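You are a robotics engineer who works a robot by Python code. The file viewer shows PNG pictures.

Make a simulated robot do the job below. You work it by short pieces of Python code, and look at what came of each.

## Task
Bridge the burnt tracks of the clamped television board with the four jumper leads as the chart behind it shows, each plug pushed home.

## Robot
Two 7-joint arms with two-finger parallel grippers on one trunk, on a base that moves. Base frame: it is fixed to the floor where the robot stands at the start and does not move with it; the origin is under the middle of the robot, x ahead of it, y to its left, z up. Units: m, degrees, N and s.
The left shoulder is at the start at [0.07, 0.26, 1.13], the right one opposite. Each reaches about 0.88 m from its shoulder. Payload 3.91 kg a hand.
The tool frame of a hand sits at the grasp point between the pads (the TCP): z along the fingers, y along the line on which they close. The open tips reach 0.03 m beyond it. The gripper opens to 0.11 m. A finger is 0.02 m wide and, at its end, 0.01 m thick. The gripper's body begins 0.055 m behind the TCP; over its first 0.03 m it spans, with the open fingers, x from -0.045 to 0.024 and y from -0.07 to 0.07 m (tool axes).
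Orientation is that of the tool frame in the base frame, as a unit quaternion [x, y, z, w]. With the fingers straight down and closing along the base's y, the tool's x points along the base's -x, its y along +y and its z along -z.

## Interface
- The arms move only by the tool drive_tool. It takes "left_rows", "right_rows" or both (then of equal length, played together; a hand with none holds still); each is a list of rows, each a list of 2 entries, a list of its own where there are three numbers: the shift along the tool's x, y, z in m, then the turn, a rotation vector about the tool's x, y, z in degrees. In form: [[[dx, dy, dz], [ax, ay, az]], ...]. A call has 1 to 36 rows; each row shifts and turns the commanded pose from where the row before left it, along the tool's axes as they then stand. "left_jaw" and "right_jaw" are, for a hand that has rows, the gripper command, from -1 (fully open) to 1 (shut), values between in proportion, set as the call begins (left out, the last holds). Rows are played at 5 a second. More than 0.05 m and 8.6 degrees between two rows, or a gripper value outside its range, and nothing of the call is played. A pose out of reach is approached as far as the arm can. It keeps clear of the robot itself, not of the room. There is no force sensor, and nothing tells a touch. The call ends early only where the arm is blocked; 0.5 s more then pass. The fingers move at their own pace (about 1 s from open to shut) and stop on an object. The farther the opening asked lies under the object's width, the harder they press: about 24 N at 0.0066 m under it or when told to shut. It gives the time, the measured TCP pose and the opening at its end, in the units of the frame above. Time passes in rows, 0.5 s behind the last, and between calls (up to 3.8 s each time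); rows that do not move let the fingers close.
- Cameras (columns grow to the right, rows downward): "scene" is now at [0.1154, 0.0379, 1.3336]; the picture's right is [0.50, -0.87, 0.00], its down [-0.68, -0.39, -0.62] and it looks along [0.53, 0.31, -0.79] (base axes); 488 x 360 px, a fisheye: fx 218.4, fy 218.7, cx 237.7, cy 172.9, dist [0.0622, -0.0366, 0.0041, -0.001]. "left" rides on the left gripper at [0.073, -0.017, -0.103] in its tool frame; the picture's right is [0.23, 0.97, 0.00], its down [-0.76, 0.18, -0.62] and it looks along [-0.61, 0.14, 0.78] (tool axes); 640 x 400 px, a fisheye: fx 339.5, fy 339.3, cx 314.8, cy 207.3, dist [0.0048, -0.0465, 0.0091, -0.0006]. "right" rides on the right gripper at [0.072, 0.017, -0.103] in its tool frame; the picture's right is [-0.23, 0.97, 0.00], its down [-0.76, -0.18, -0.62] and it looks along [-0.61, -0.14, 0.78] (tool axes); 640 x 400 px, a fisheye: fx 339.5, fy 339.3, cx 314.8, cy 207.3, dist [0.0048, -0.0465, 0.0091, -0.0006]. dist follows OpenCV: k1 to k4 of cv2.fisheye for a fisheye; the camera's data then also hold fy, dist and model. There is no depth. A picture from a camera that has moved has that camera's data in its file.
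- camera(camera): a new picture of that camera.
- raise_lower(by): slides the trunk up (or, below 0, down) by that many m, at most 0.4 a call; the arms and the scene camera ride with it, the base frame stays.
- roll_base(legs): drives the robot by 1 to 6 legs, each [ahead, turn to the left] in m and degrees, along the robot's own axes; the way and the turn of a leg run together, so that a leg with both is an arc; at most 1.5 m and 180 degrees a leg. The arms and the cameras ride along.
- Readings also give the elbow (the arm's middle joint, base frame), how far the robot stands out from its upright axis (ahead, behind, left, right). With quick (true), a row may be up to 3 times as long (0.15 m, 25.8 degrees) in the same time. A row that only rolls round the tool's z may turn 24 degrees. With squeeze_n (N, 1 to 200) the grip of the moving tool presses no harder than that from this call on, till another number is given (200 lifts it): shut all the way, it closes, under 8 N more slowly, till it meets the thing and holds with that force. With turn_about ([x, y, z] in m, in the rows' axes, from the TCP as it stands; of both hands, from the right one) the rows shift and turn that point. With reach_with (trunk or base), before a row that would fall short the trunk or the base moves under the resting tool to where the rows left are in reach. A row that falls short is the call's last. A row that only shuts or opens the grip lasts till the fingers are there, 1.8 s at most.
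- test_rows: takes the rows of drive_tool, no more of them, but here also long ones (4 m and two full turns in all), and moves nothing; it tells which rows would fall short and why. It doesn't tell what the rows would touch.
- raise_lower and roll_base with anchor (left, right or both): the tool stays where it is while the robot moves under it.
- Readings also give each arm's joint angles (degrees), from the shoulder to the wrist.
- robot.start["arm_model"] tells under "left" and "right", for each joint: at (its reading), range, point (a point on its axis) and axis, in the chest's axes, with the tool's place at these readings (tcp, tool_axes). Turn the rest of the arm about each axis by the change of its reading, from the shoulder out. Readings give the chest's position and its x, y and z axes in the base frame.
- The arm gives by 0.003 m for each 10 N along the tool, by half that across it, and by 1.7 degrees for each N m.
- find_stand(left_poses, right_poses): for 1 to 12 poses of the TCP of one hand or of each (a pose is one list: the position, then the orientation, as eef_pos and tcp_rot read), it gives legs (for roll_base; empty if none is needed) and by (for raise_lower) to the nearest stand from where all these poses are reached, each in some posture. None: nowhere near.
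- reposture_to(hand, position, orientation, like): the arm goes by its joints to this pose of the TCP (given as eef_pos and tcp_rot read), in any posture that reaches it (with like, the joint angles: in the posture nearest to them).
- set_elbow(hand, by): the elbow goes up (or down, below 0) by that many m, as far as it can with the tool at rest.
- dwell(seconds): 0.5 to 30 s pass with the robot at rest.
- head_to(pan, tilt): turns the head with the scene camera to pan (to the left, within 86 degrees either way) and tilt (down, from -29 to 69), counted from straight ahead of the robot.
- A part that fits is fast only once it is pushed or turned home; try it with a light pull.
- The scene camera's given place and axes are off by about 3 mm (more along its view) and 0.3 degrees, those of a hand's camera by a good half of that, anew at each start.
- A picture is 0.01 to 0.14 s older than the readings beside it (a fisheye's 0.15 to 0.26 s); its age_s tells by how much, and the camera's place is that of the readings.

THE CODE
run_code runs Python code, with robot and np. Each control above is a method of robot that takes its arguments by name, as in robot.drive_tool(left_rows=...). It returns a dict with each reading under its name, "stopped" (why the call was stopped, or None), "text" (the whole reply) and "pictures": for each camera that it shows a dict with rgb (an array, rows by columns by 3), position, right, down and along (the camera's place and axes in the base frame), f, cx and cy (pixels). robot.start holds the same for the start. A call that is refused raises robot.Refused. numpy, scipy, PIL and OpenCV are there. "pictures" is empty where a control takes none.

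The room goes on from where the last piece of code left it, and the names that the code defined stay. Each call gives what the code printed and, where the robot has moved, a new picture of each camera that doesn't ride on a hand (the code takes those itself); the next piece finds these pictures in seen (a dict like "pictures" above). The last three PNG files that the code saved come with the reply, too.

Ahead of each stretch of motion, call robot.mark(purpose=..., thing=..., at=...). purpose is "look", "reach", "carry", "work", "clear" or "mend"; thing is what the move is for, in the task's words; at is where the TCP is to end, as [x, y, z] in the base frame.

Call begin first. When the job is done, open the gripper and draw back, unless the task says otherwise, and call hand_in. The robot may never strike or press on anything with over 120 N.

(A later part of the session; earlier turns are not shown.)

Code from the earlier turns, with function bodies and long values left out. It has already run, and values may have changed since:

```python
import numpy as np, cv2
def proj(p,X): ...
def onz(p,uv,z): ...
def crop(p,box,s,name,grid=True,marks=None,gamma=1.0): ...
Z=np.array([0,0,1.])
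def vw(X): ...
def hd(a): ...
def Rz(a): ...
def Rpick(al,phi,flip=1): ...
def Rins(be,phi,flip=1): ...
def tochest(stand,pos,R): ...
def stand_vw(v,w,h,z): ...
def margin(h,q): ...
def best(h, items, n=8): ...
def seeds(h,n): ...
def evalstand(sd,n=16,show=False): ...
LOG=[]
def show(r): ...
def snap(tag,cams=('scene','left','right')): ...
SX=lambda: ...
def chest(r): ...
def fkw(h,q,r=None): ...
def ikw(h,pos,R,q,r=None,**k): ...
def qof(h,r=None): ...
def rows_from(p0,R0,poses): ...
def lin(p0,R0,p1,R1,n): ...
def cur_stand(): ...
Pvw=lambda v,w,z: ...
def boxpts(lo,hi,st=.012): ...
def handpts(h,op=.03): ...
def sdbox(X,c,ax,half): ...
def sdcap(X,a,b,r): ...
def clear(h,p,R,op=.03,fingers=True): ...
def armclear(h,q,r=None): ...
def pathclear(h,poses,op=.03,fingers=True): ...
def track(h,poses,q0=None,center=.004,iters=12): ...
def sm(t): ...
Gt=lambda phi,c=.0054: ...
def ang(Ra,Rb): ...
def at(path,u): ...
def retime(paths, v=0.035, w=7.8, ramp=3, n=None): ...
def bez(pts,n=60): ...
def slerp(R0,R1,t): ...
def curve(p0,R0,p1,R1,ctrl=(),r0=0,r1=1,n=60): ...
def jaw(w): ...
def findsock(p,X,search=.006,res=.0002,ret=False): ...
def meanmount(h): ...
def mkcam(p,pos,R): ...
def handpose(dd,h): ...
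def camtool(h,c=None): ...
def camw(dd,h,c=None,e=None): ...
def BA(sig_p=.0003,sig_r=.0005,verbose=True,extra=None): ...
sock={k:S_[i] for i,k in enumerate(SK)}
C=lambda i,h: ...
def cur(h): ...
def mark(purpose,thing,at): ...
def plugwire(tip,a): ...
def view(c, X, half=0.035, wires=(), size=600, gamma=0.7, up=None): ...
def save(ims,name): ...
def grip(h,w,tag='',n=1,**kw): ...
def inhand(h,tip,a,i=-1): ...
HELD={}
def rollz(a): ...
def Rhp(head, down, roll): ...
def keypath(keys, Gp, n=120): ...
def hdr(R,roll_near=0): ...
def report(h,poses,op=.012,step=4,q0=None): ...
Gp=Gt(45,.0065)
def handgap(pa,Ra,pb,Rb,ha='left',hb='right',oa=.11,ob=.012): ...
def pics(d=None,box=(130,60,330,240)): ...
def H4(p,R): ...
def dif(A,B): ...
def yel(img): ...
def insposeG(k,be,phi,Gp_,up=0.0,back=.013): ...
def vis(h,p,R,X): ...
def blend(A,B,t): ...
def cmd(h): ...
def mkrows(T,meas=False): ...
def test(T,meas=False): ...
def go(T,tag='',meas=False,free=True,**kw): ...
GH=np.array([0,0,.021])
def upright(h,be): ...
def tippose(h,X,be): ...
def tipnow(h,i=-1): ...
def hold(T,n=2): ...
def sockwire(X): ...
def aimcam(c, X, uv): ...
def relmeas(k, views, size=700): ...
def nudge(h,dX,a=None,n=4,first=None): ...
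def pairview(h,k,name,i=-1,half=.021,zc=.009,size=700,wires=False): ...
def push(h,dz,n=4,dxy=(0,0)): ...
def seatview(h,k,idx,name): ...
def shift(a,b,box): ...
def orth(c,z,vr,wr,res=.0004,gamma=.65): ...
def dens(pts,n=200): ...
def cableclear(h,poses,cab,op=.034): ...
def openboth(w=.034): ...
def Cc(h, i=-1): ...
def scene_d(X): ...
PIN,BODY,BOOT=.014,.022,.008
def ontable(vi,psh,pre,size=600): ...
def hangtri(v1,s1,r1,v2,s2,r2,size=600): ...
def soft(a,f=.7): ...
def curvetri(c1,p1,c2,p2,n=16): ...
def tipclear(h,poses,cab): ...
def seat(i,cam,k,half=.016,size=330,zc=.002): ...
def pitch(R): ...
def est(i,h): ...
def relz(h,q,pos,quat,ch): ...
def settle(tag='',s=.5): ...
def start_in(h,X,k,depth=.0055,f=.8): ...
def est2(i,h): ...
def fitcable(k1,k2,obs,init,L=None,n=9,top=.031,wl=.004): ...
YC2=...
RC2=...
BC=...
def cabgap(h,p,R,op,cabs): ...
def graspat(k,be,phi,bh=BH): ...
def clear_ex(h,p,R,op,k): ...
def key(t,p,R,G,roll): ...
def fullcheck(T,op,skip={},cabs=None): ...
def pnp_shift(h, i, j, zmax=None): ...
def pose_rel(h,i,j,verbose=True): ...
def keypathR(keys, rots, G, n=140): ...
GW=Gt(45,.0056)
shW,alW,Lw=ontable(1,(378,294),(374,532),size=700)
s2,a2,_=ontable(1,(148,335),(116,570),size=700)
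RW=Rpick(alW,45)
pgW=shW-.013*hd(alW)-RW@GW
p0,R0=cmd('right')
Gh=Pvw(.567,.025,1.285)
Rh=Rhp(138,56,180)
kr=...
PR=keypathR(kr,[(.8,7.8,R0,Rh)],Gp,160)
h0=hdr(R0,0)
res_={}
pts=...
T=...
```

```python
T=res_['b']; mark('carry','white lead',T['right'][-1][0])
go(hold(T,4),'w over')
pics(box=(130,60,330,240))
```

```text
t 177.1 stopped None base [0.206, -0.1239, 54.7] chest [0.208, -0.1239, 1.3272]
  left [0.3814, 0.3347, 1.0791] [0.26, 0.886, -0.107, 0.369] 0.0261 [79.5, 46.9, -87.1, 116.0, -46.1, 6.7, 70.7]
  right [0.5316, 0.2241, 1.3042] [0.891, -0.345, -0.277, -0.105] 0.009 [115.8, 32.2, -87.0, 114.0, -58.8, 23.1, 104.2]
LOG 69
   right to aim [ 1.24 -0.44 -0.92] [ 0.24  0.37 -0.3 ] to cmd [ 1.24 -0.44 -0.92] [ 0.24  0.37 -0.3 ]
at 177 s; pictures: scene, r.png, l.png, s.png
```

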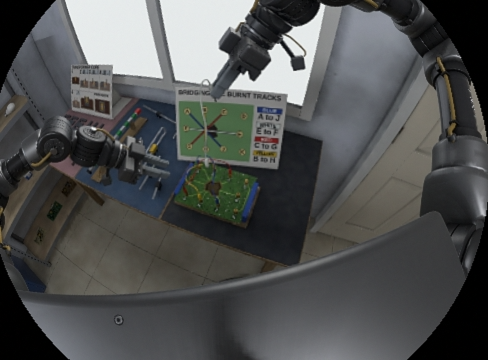

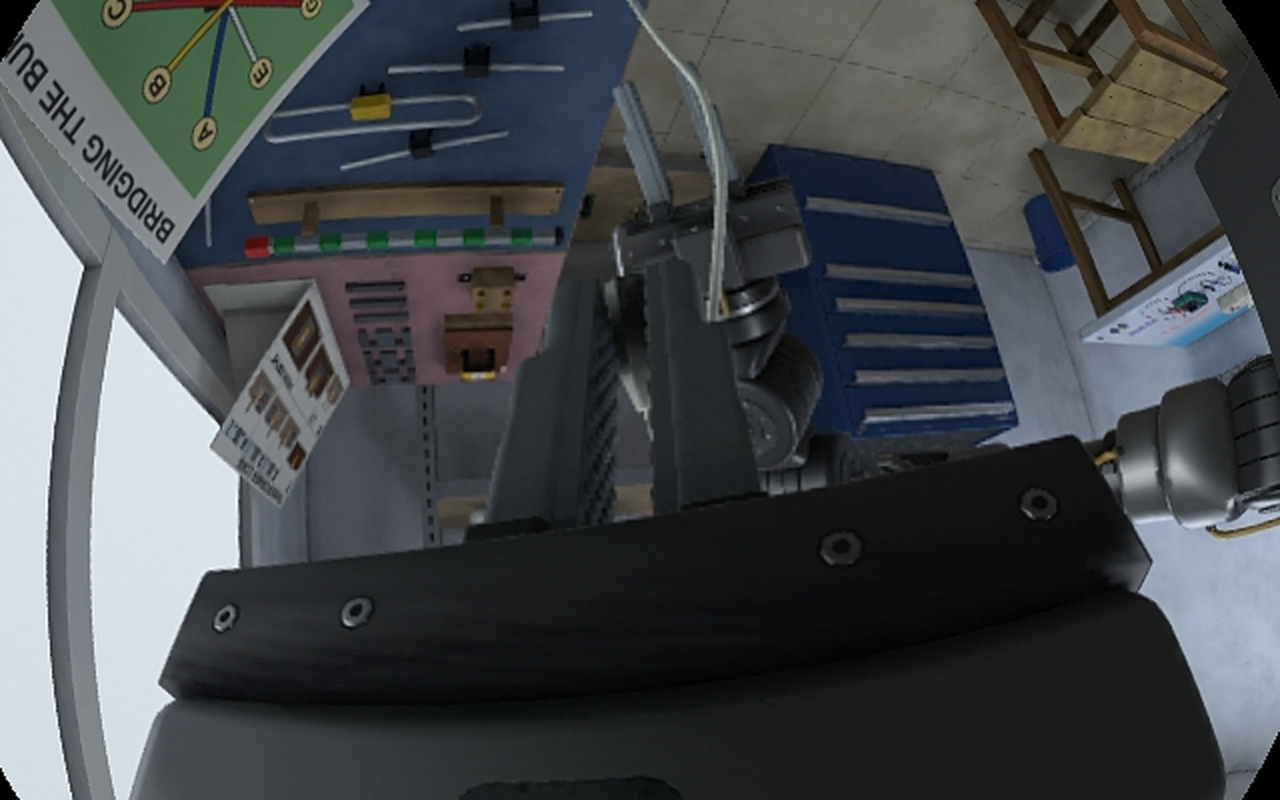

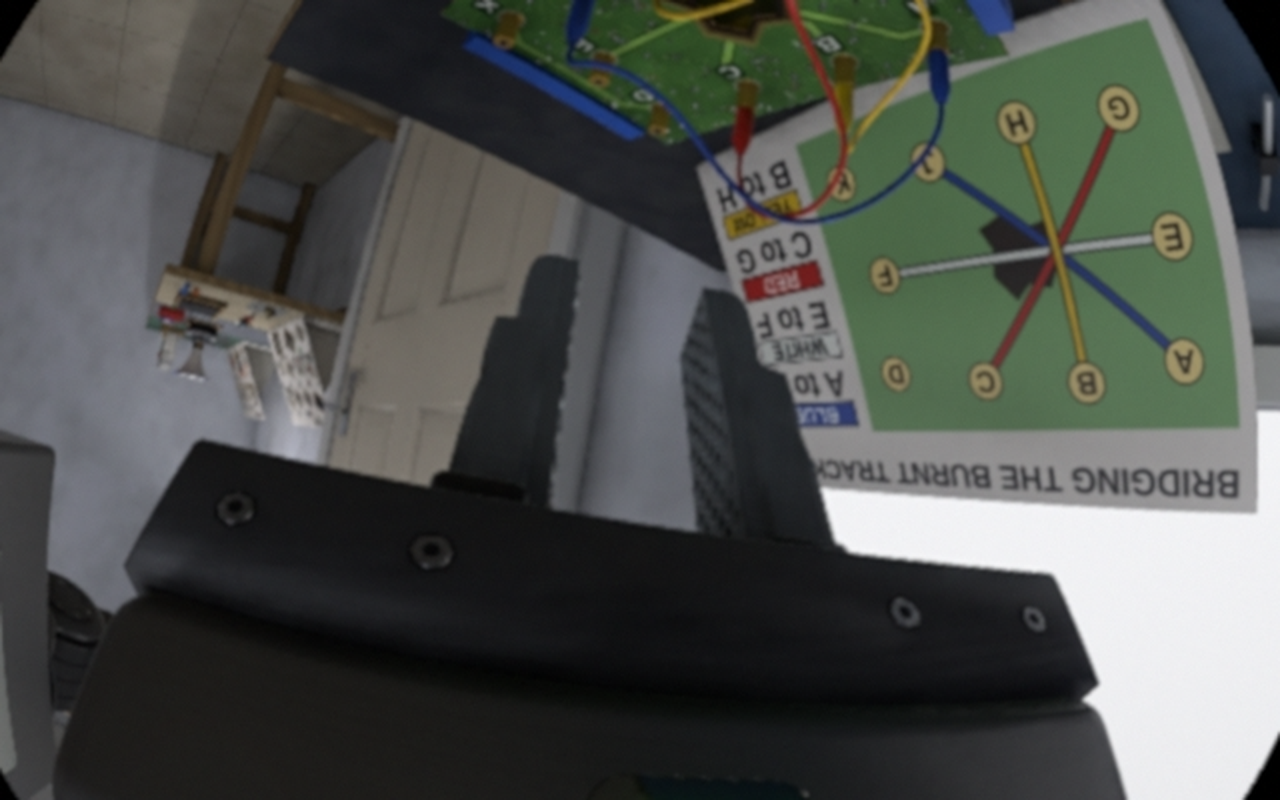

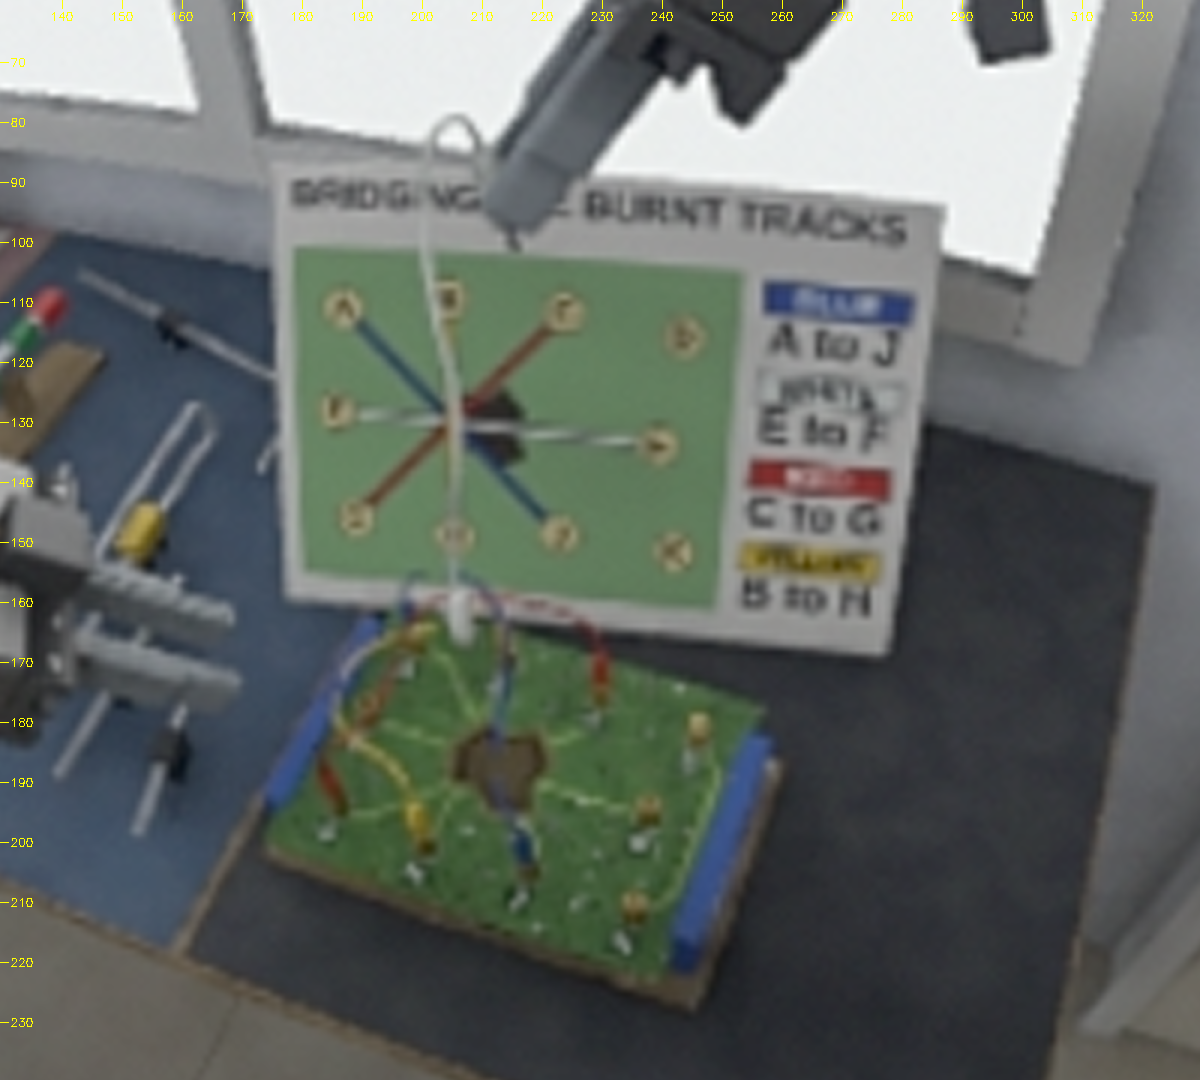

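```python
snap('w hang'); d=LOG[-1]; print(d['r']['clock'])
for z in (1.02,1.035,1.05,1.065,1.08):
    X=onz(d['scene'],[(206.6,166)],z)[0]; print(z,vw(X),proj(Cc('left'),X).round(0),proj(Cc('right'),X).round(0))
p,R=cmd('right'); VW=[]
save([view(Cc('right'),p+R@Gp,.035,plugwire(p+R@HELD['right'][0],R@HELD['right'][1]),size=600,gamma=.5),view(d['scene'],p+R@Gp,.05,plugwire(p+R@HELD['right'][0],R@HELD['right'][1]),size=600)],'a.png')
crop(d['left'],(320,100,440,280),6,'l.png',gamma=.55)
crop(d['scene'],(185,70,235,175),9,'s.png',gamma=.8)
```

```text
177.1
1.02 [0.565 0.069] [[318. 145.]] [[274. -42.]]
1.035 [0.556 0.062] [[301. 160.]] [[285. -40.]]
1.05 [0.547 0.056] [[284. 176.]] [[297. -37.]]
1.065 [0.538 0.05 ] [[266. 193.]] [[310. -34.]]
1.08 [0.528 0.044] [[247. 210.]] [[324. -30.]]
at 177 s; pictures: a.png, l.png, s.png
```

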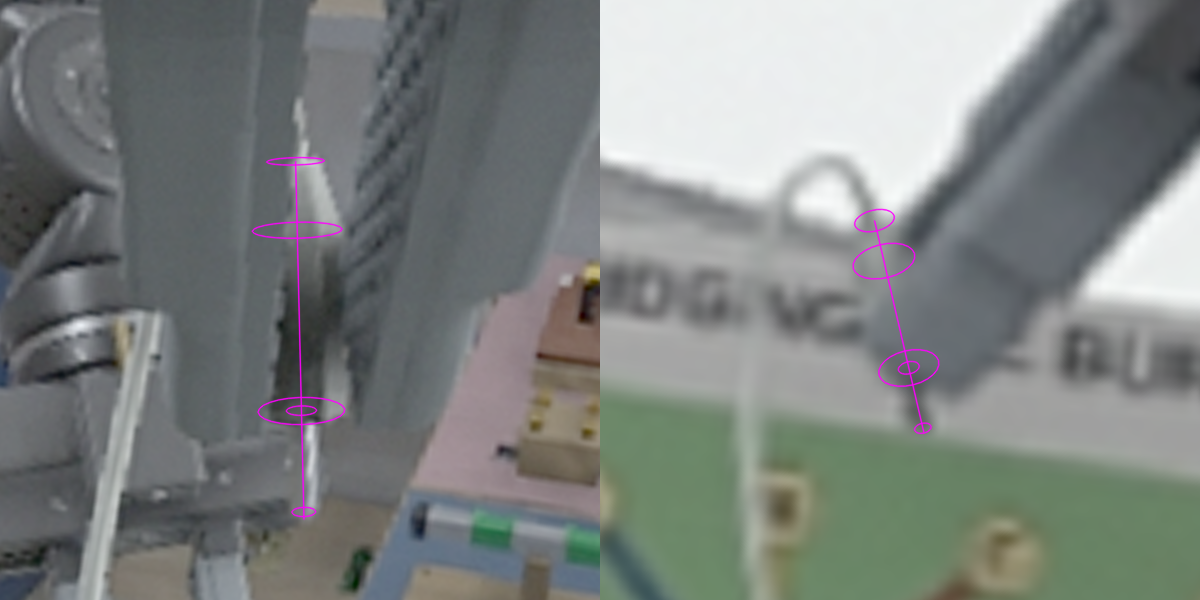

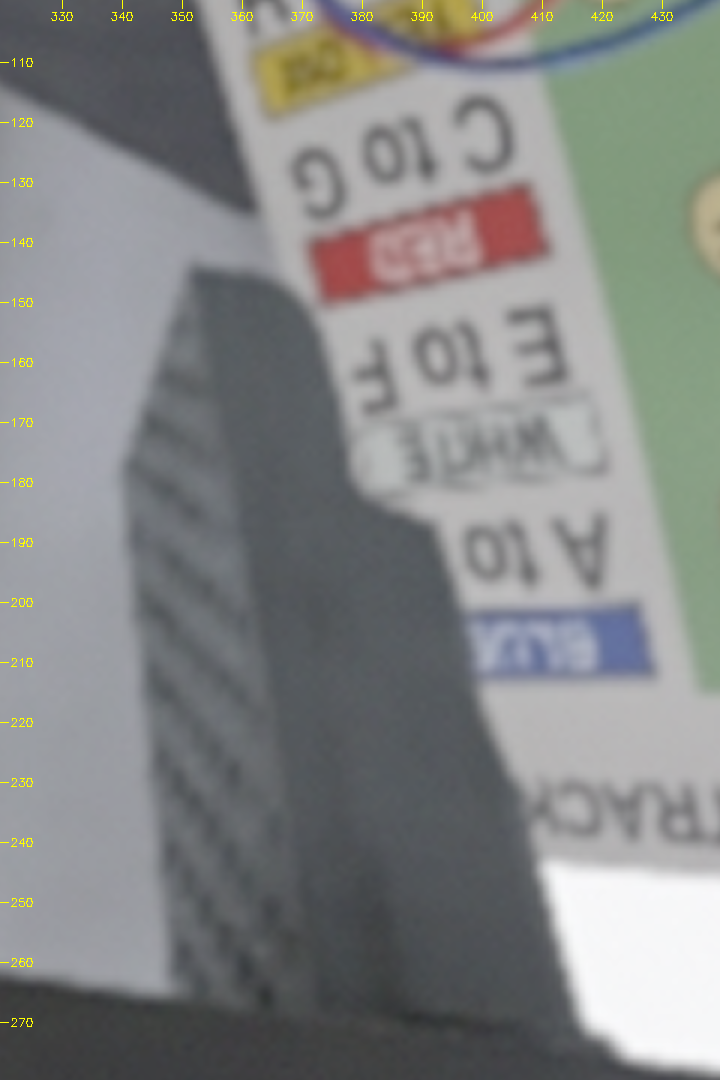

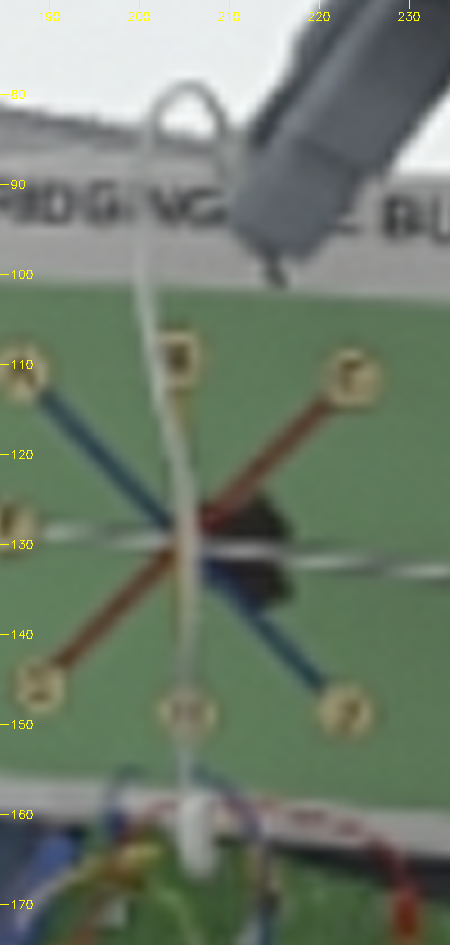

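```python
crop(LOG[66]['scene'],(175,148,245,212),14,'s.png',gamma=.7,marks=np.vstack([proj(LOG[66]['scene'],x) for x in (YC2,RC2,BC)]))
crop(LOG[65]['left'],(340,60,540,280),5,'l.png',gamma=.6,marks=np.vstack([proj(C(65,'left'),x) for x in (YC2,RC2,BC)]))
st=cur_stand()
items=[(be,phi) for be in (-90,-75,-60,-45,-30) for phi in (45,55,65)]
m,q=best('left',[(st,*graspat('E',be,phi)) for be,phi in items])
for (be,phi),mm,qq in zip(items,m,q):
    p,R=graspat('E',be,phi); c=clear_ex('left',p,R,.024,'E'); print('E',be,phi,'m %.0f'%mm,qq.round(0),'cab',[min(cabgap('left',p+u*Z,R,.012,[x]) for u in (0,.01,.02,.04,.06)) for x in (YC2,RC2,BC)],c['board'],c['sock'],'F at',vis('left',p+.02*Z,R,sock['F']))
items=[be for be in (50,65,80,100,115,130,145)]
m,q=best('right',[(st,*tippose('right',sock['F']-PIN*Z,be)) for be in items])
for be,mm,qq in zip(items,m,q):
    p,R=tippose('right',sock['F']-PIN*Z,be); c=clear_ex('right',p,R,.024,'F'); print('F',be,'m %.0f'%mm,qq.round(0),'cab',cabgap('right',p,R,.024,[YC2,RC2,BC]),c['board'],c['sock'],c['chart'],'E at',vis('right',p+.02*Z,R,sock['E']))
```

```text
E -90 45 m 24 [  77.    6. -123.   40.  -42.   59.   20.] cab [0.001, 0.014, 0.039] 0.014 0.028 F at [[287. 170.]]
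E -90 55 m 30 [  79.    7. -117.   49.  -50.   43.   20.] cab [0.001, 0.014, 0.038] 0.014 0.027 F at [[281. 203.]]
E -90 65 m 31 [  81.    8. -116.   57.  -53.   30.   24.] cab [0.0, 0.014, 0.036] 0.015 0.027 F at [[275. 236.]]
E -75 45 m 40 [  73.   18. -107.   58.  -41.   38.   32.] cab [0.001, 0.01, 0.039] 0.014 0.027 F at [[239. 160.]]
E -75 55 m 39 [  77.   16. -108.   63.  -45.   28.   36.] cab [0.001, 0.01, 0.039] 0.014 0.027 F at [[233. 192.]]
E -75 65 m 34 [  80.   14. -110.   66.  -50.   19.   40.] cab [0.002, 0.011, 0.039] 0.015 0.027 F at [[226. 224.]]
E -60 45 m 48 [ 69.  26. -99.  72. -36.  21.  45.] cab [0.001, 0.008, 0.037] 0.014 0.026 F at [[192. 146.]]
E -60 55 m 42 [  73.   23. -102.   74.  -42.   13.   50.] cab [0.002, 0.009, 0.037] 0.014 0.026 F at [[186. 177.]]
E -60 65 m 37 [  78.   18. -106.   75.  -47.    9.   55.] cab [0.001, 0.01, 0.038] 0.015 0.026 F at [[179. 207.]]
E -45 45 m 51 [ 65.  30. -96.  83. -30.   4.  58.] cab [0.001, 0.008, 0.038] 0.014 0.019 F at [[145. 130.]]
E -45 55 m 45 [ 70.  26. -97.  83. -39.  -1.  63.] cab [0.001, 0.009, 0.038] 0.014 0.021 F at [[140. 157.]]
E -45 65 m 38 [  76.   21. -104.   81.  -46.   -2.   70.] cab [0.001, 0.009, 0.038] 0.015 0.024 F at [[133. 184.]]
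E -30 45 m 53 [ 57.  32. -84.  91. -31. -14.  64.] cab [0.001, 0.008, 0.04] 0.014 0.014 F at [[ 99. 111.]]
E -30 55 m 46 [ 67.  28. -94.  90. -38. -15.  76.] cab [0.001, 0.009, 0.04] 0.014 0.02 F at [[ 96. 132.]]
E -30 65 m 38 [  75.   22. -102.   86.  -46.  -12.   86.] cab [0.001, 0.008, 0.041] 0.015 0.025 F at [[ 91. 153.]]
F 50 m 25 [  3.  16. -49. 119.  35. -67.  -1.] cab 0.054 0.01 0.027 0.177 E at [[461. 144.]]
F 65 m 25 [  1.  17. -25. 119. -35. -61.  38.] cab 0.057 0.01 0.028 0.174 E at [[415. 158.]]
F 80 m 28 [ 24.  37. -55. 116. -35. -43.  60.] cab 0.059 0.01 0.031 0.171 E at [[368. 169.]]
F 100 m 35 [ 40.  42. -69. 109. -38. -21.  56.] cab 0.064 0.01 0.031 0.155 E at [[305. 181.]]
F 115 m 42 [ 52.  42. -82. 102. -38.  -4.  50.] cab 0.067 0.01 0.028 0.137 E at [[257. 187.]]
F 130 m 48 [ 65.  38. -98.  94. -36.  12.  43.] cab 0.061 0.01 0.026 0.121 E at [[209. 191.]]
F 145 m 42 [  70.   31. -103.   84.  -42.   25.   31.] cab 0.045 0.01 0.029 0.09 E at [[160. 193.]]
at 177 s; pictures: s.png, l.png
```

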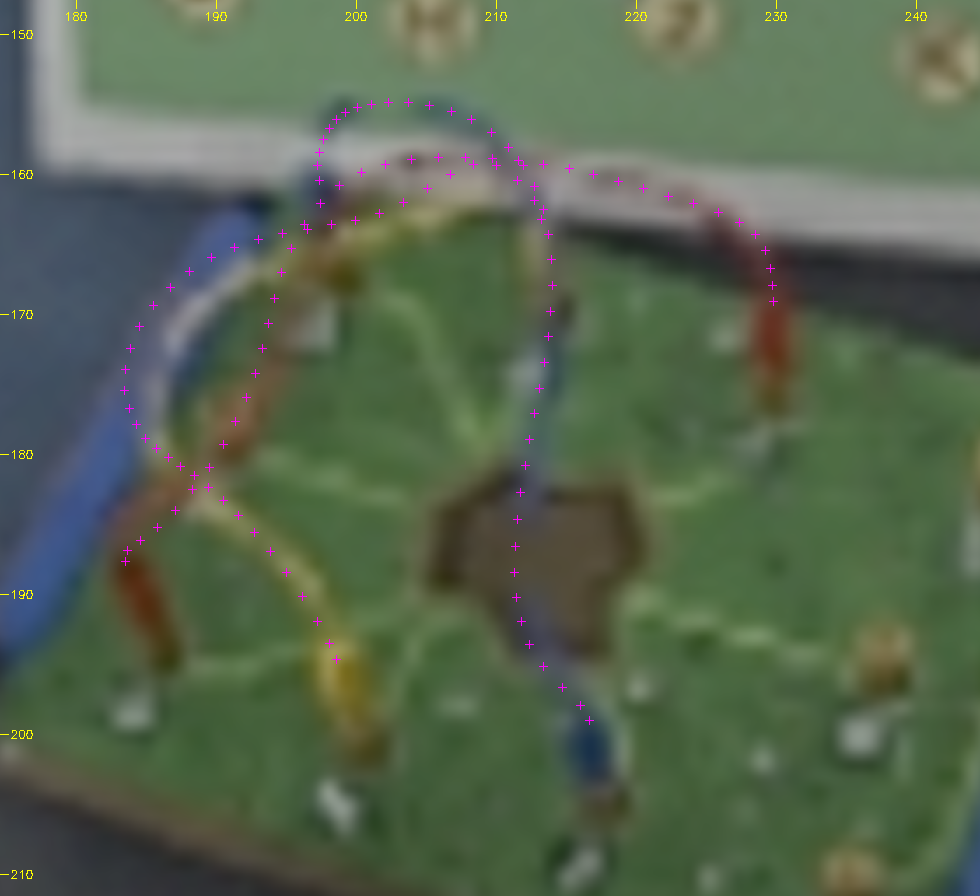

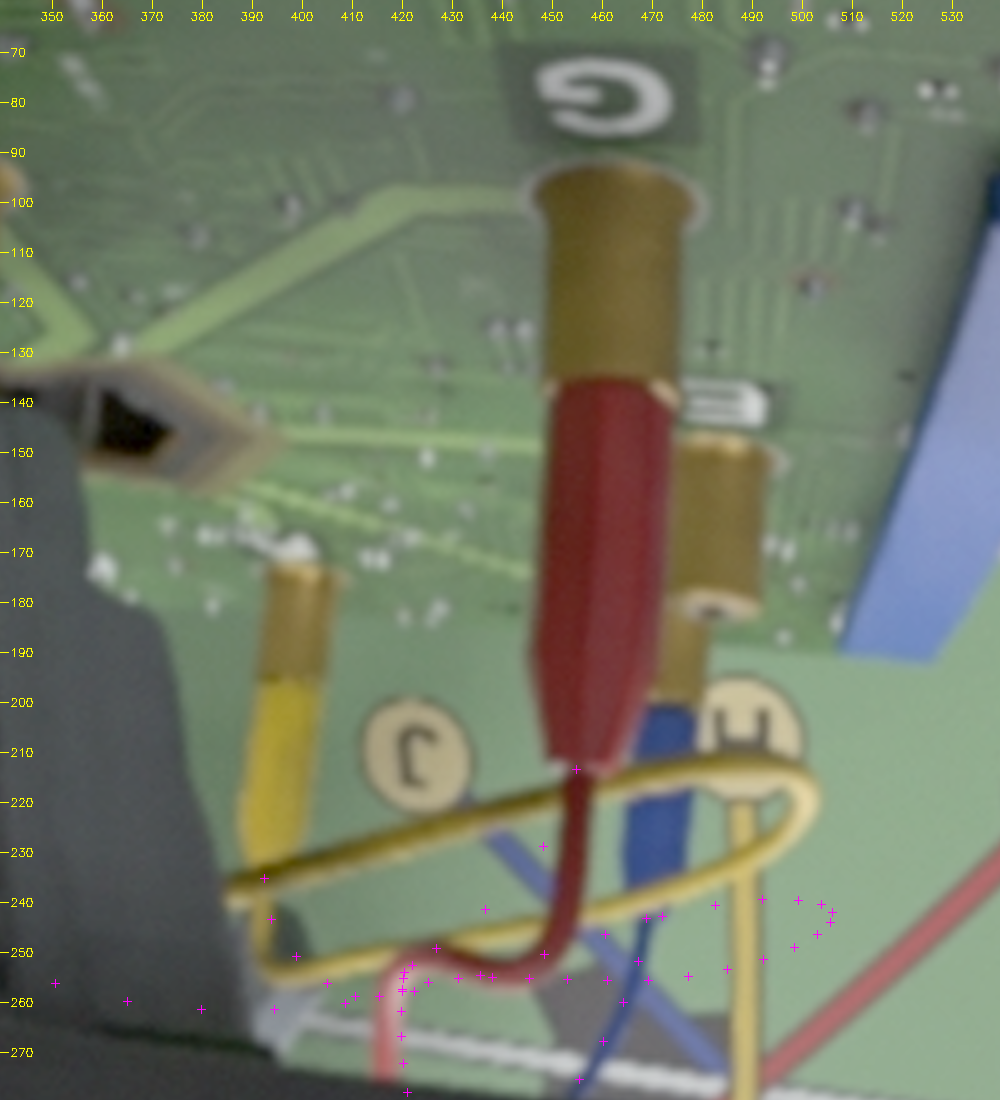

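```python
YC3=fitcable('H','B',[(C(65,'left'),[(386,238),(410,230),(445,220),(480,212),(497,214),(502,220),(495,230),(470,239),(440,246),(410,252),(395,254),(392,245)],1.5),
 (LOG[66]['scene'],[(196.5,190),(193,186),(189,183),(186,179),(185.7,175),(187.5,170.5),(191,167.5),(196,165.3),(203,163.8),(209,162.5)],.7)],YC2[3:-3]-.006*Z,n=10)
shH=Pvw(.544,.054,1.055); beH=-52; RHo=Rins(beH+22.3,55); pHo=shH+.0175*Z-RHo@GH; preH=pHo-.06*hd(beH+22.3)
T=retime({'left':curve(*cmd('left'),preH,RHo)},v=.02,w=5,ramp=2); report('left',T['left'],op=.045)
mark('reach','free plug of the white lead',preH)
go(hold(T,4),'w2 pre',left_jaw=jaw(.045))
VW=[]; save([view(Cc('left'),shH+.012*Z,.04,size=600,gamma=.6),view(LOG[-1]['scene'],shH+.012*Z,.04,size=600)],'a.png')
```

```text
H B len 0.241 cost 15.3
[(0.524, 0.094, 0.902), (0.532, 0.105, 0.914), (0.541, 0.121, 0.914), (0.548, 0.136, 0.907), (0.556, 0.151, 0.899), (0.566, 0.165, 0.894), (0.581, 0.176, 0.892), (0.599, 0.178, 0.895), (0.614, 0.169, 0.899), (0.625, 0.155, 0.903), (0.632, 0.139, 0.908), (0.638, 0.123, 0.913), (0.648, 0.108, 0.915), (0.658, 0.101, 0.902)]
left n 5 err 0.0 margin 24.7
[[ 80.  46. -87. 116. -47.   6.  72.]
 [ 87.  34. -90. 119. -55.  -3.  89.]]
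{'table': 0.252, 'board': 0.192, 'chart': 0.282, 'wall': 0.448, 'rods': 0.24, 'sock': 0.141} {'table': 0.356, 'board': 0.319, 'chart': 0.37, 'wall': 0.508, 'rods': 0.33, 'sock': 0.286}
t 179.0 stopped None base [0.206, -0.1239, 54.7] chest [0.2082, -0.124, 1.3272]
  left [0.42, 0.2935, 1.0885] [0.245, 0.922, -0.077, 0.291] 0.045 [85.7, 34.8, -88.1, 119.2, -56.1, -2.7, 88.0]
  right [0.5318, 0.224, 1.3041] [0.891, -0.345, -0.277, -0.105] 0.009 [115.8, 32.2, -87.0, 114.0, -58.8, 23.1, 104.2]
LOG 71
   left to aim [-0.69  1.45 -0.03] [-0.12 -0.06 -0.03] to cmd [-0.69  1.45 -0.03] [-0.12 -0.06 -0.03]
at 179 s; pictures: scene, a.png
```

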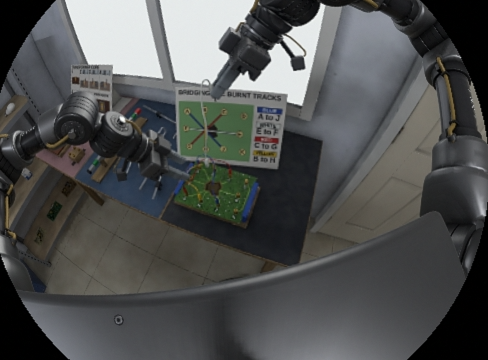

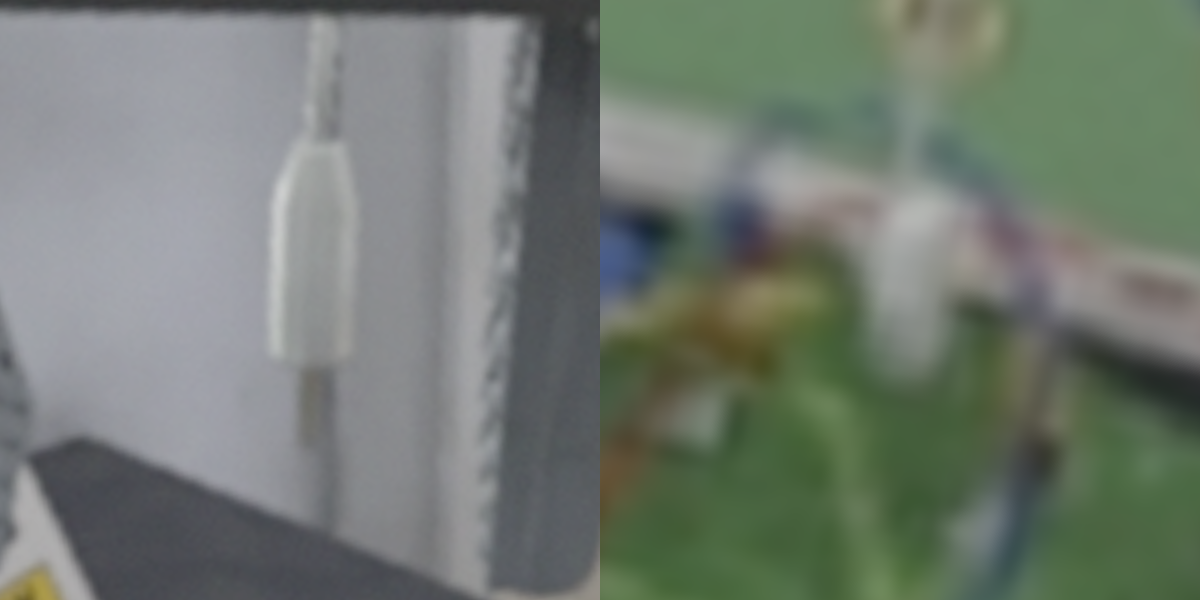

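```python
s_,a_=hangtri(0,(310,352),(321,143),1,(905,350),(914,198))
print(proj(LOG[-1]['scene'],s_))
save([crop(LOG[i]['scene'],(194,150,220,176),16,None,gamma=.8) for i in (69,70,71)],'s.png')
save([view(Cc('left'),s_+.012*Z,.03,plugwire(s_+PIN*a_,a_),size=600,gamma=.6)],'a.png')
```

```text
[0.4828 0.2548 1.0592] [0.543 0.053] [-0.1 -0.1 -0.  -0.4] [0.1 0.2 0.1 0.9] len 0.0289 [-0.006  0.05  -0.999]
[[206.79168879 165.30981911]]
at 179 s; pictures: s.png, a.png
```

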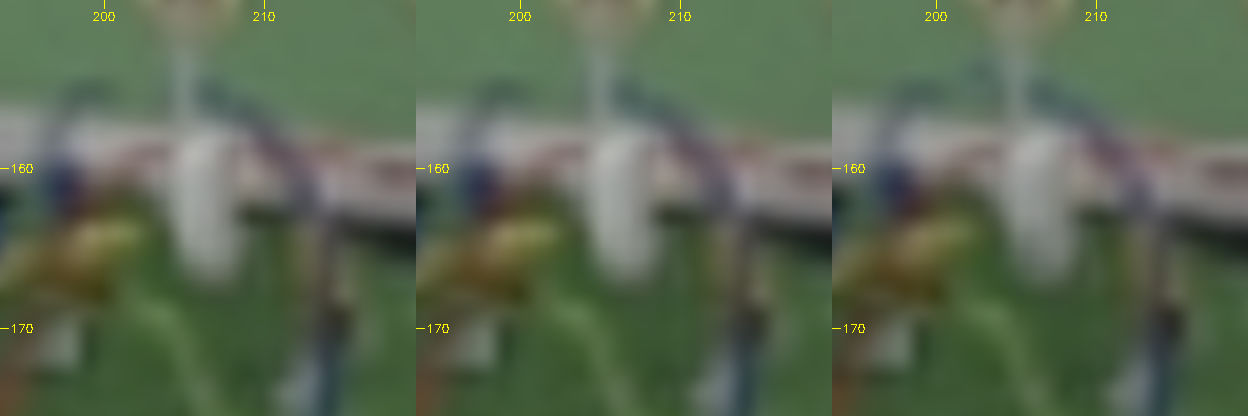

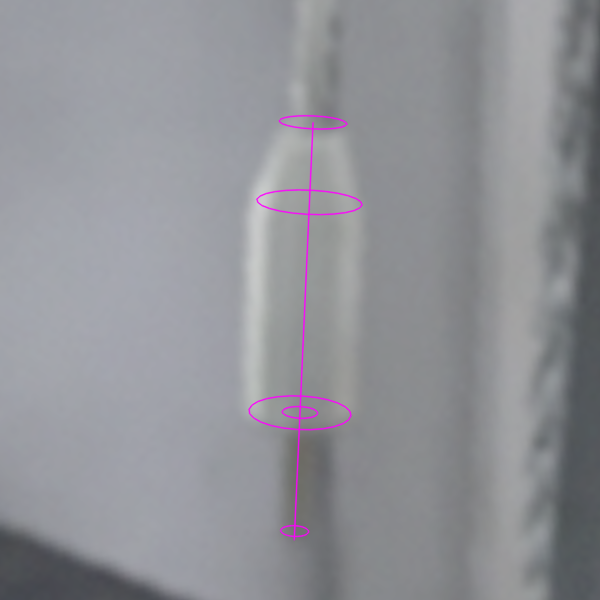

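```python
pHo=s_-.017*a_-RHo@GH
T=retime({'left':curve(*cmd('left'),pHo,RHo,ctrl=[pHo-.03*hd(beH+22.3)])},n=5,ramp=2)
mark('reach','free plug of the white lead',pHo)
go(hold(T,2),'w2 at',left_jaw=jaw(.032))
VW=[]; save([view(Cc('left'),s_+.012*Z,.03,plugwire(s_+PIN*a_,a_),size=600,gamma=.6),view(LOG[-1]['scene'],s_+.012*Z,.04,size=600)],'a.png')
```

```text
t 180.5 stopped None base [0.206, -0.1239, 54.7] chest [0.2073, -0.1249, 1.3311]
  left [0.4699, 0.2601, 1.0946] [0.245, 0.922, -0.077, 0.291] 0.0321 [86.6, 25.2, -88.8, 114.8, -56.0, -5.3, 92.5]
  right [0.5313, 0.2241, 1.3043] [0.891, -0.345, -0.277, -0.105] 0.009 [115.6, 32.3, -87.1, 114.2, -58.7, 22.9, 104.2]
LOG 72
   left to aim [-1.74  0.23  1.66] [-0.15 -0.11 -0.02] to cmd [-1.74  0.23  1.66] [-0.15 -0.11 -0.02]
at 181 s; pictures: scene, a.png
```

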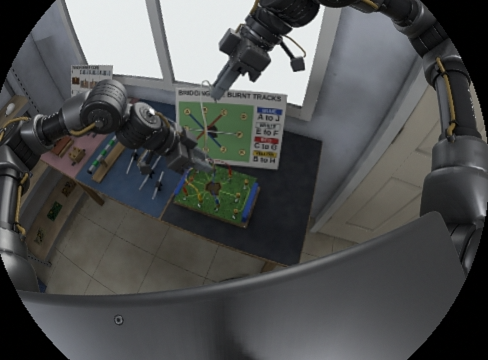

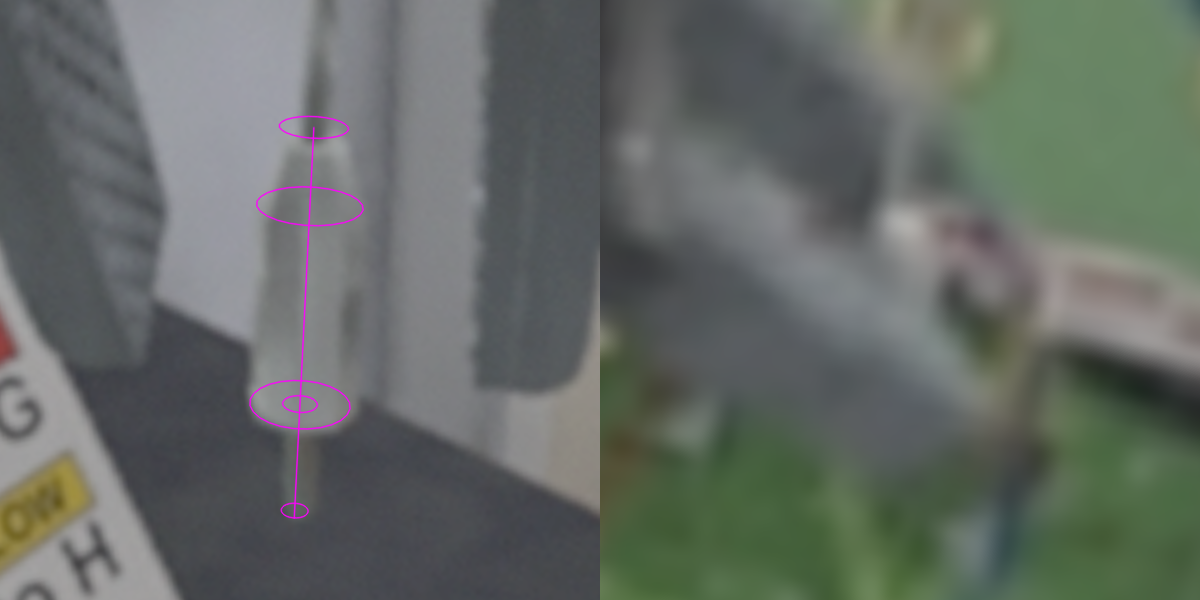

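```python
grip('left',0,'w2 closed',n=3)
p0,R0=cmd('left'); a0=R0.T@a_; a0[1]=0; a0/=np.linalg.norm(a0); t0=R0.T@(s_-p0)*[1,0,1]+PIN*a0; HELD['left']=(t0,a0); print(HELD['left'])
VW=[]; save([view(Cc('left'),s_+.005*Z,.025,plugwire(p0+R0@t0,R0@a0),size=600,gamma=.55),view(Cc('left'),s_+.005*Z,.025,size=600,gamma=.55)],'a.png')
```

```text
t 181.7 stopped None base [0.206, -0.1239, 54.7] chest [0.2076, -0.125, 1.3311]
  left [0.4701, 0.2599, 1.0943] [0.245, 0.922, -0.077, 0.291] 0.0097 [86.6, 25.2, -88.8, 114.8, -56.0, -5.3, 92.5]
  right [0.5316, 0.224, 1.3042] [0.891, -0.345, -0.277, -0.105] 0.009 [115.6, 32.3, -87.1, 114.2, -58.7, 22.9, 104.2]
LOG 73
(array([0.01846349, 0.        , 0.04650065]), array([0.59888722, 0.        , 0.80083338]))
at 182 s; pictures: scene, a.png
```

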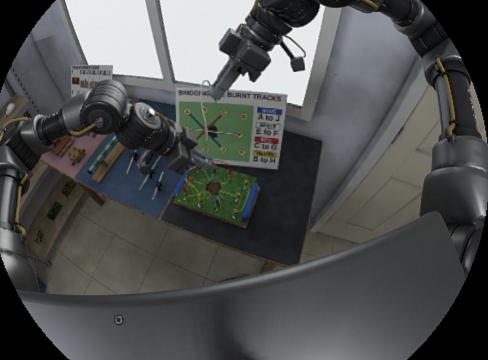

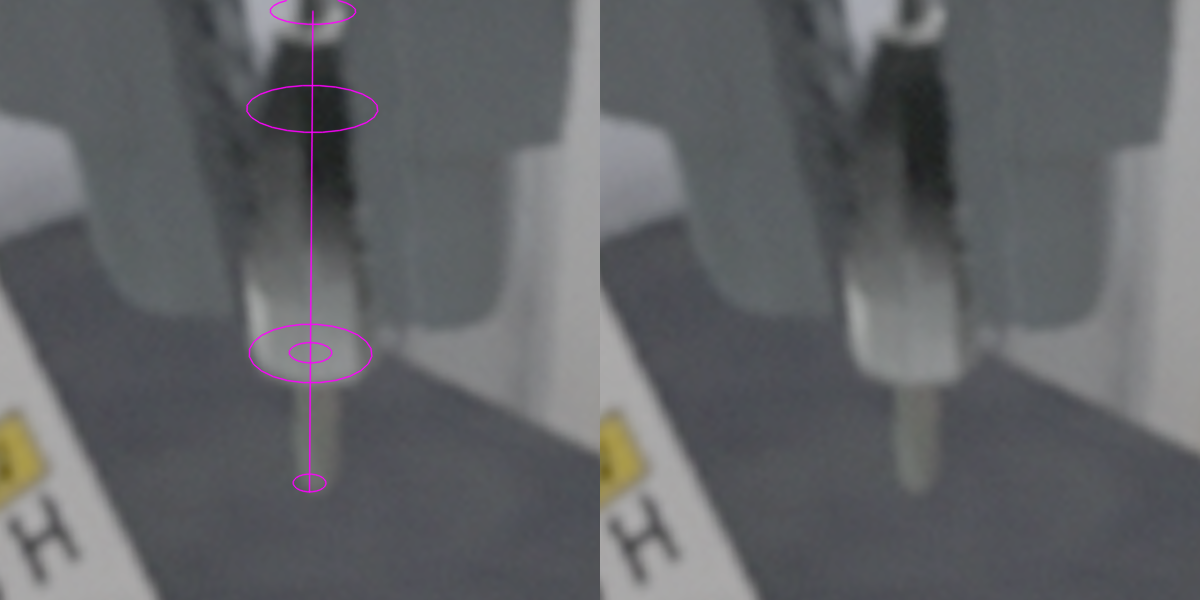

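```python
tl,al_=HELD['left']; HELD['left']=(tl+np.array([0,0,0]),al_)
pE,RE=tippose('left',sock['E']+.008*Z,-45); pF,RF=tippose('right',sock['F']+.008*Z,137)
pl,Rl=cmd('left'); pr,Rr=cmd('right'); GL=HELD['left'][0]; GR=HELD['right'][0]
L0=pl+Rl@GL; R0_=pr+Rr@GR; print(vw(L0),L0[2],vw(R0_),R0_[2])
kl=[(0,L0),(1,Pvw(.555,.085,1.03)),(2,Pvw(.575,.135,1.0)),(3,Pvw(.589,.164,.965)),(4,Pvw(.591,.166,.92)),(5,sock['E']+.008*Z)]
kr=[(0,R0_),(1,Pvw(.57,.012,1.215)),(2,Pvw(.578,.0,1.135)),(3,Pvw(.585,-.012,1.04)),(4,Pvw(.587,-.02,.945)),(5,sock['F']+.008*Z)]
T=retime({'left':keypathR(kl,[(0,3.5,Rl,RE)],GL),'right':keypathR(kr,[(.3,4.3,Rr,RF)],GR)},v=.028,w=6,ramp=4)
fullcheck(T,{'left':.011,'right':.011},{'left':'EE','right':'FF'},cabs=(RC2,BC))
rear=lambda h,x: x[0]+x[1]@(HELD[h][0]-.044*HELD[h][1])
print('span',[round(float(np.linalg.norm(rear('left',a)-rear('right',b_))),3) for a,b_ in zip(T['left'],T['right'])])
print('tip-cable',[min(x) for x in zip(*[tipclear('left',T['left'],c) for c in (YC3,RC2,BC)])]); print('yellow',[cabgap('left',*x,.011,[YC3]) for x in T['left'][-6:]])
print(test(T))
```

```text
[0.542 0.052] 1.0452493825296598 [0.569 0.021] 1.257141580203288
left n 18 err 0.0 margin 28.5 q [ 72.  28. -99.  86. -37.   1.  65.] {'table': 0.097, 'board': 0.037, 'chart': 0.141, 'rods': 0.106, 'sock': 0.033} {'table': 0.219, 'board': 0.165, 'chart': 0.23, 'wall': 0.438, 'rods': 0.189, 'sock': 0.135}
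   cab [0.134, 0.13, 0.123, 0.108, 0.093, 0.081, 0.072, 0.066, 0.06, 0.052, 0.043, 0.033, 0.022, 0.011, 0.009, 0.013, 0.015, 0.016]
   chart [0.276, 0.271, 0.261, 0.246, 0.232, 0.219, 0.207, 0.197, 0.187, 0.18, 0.174, 0.168, 0.162, 0.156, 0.149, 0.144, 0.141, 0.141]
right n 18 err 0.0 margin 25.6 q [  73.   35. -107.   92.  -34.   20.   43.] {'table': 0.092, 'board': 0.032, 'chart': 0.118, 'rods': 0.276, 'sock': 0.045} {'table': 0.195, 'board': 0.146, 'chart': 0.123, 'wall': 0.128, 'rods': 0.388, 'sock': 0.152}
   cab [0.33, 0.323, 0.306, 0.281, 0.256, 0.232, 0.208, 0.184, 0.162, 0.14, 0.121, 0.104, 0.089, 0.078, 0.073, 0.07, 0.068, 0.067]
   chart [0.347, 0.341, 0.326, 0.306, 0.285, 0.265, 0.247, 0.231, 0.216, 0.201, 0.187, 0.173, 0.159, 0.143, 0.13, 0.122, 0.118, 0.118]
gap 0.097
span [0.213, 0.209, 0.201, 0.193, 0.189, 0.188, 0.187, 0.188, 0.19, 0.19, 0.188, 0.188, 0.188, 0.187, 0.186, 0.185, 0.185, 0.185]
tip-cable [0.121, 0.117, 0.109, 0.1, 0.085, 0.07, 0.059, 0.05, 0.043, 0.038, 0.031, 0.028, 0.028, 0.024, 0.014, 0.015, 0.018, 0.019]
yellow [0.051, 0.036, 0.021, 0.009, 0.003, 0.002]
every row is in reach
at 182 s; pictures: scene
```

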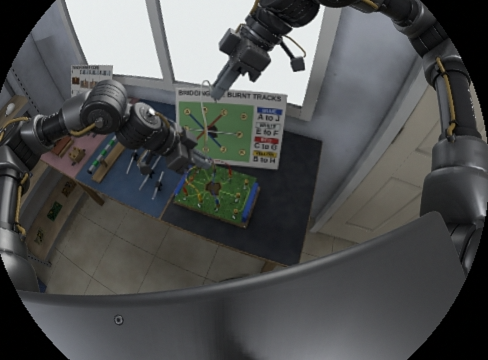

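```python
mark('carry','white lead to sockets E and F',pE)
go(hold(T,4),'w hover')
VW=[]; pairview('left','E','l.png'); pairview('right','F','r.png')
crop(LOG[-1]['scene'],(150,120,290,230),8,'s.png',gamma=.75)
```

```text
t 186.2 stopped None base [0.206, -0.1239, 54.7] chest [0.2081, -0.1246, 1.3279]
  left [0.474, 0.3823, 0.9265] [0.189, 0.93, -0.06, 0.31] 0.0097 [70.7, 28.2, -95.2, 85.7, -40.2, -0.7, 63.3]
  right [0.5738, 0.1976, 0.9201] [0.909, -0.165, -0.377, -0.068] 0.009 [73.9, 35.1, -107.6, 92.7, -33.6, 19.8, 43.1]
LOG 74
   left to aim [1.08 0.32 0.3 ] [ 0.25 -0.1  -0.22] to cmd [1.08 0.32 0.3 ] [ 0.25 -0.1  -0.22]
   right to aim [0.98 0.61 1.05] [ 0.17 -0.04  0.14] to cmd [0.98 0.61 1.05] [ 0.17 -0.04  0.14]
at 186 s; pictures: scene, l.png, r.png, s.png
```

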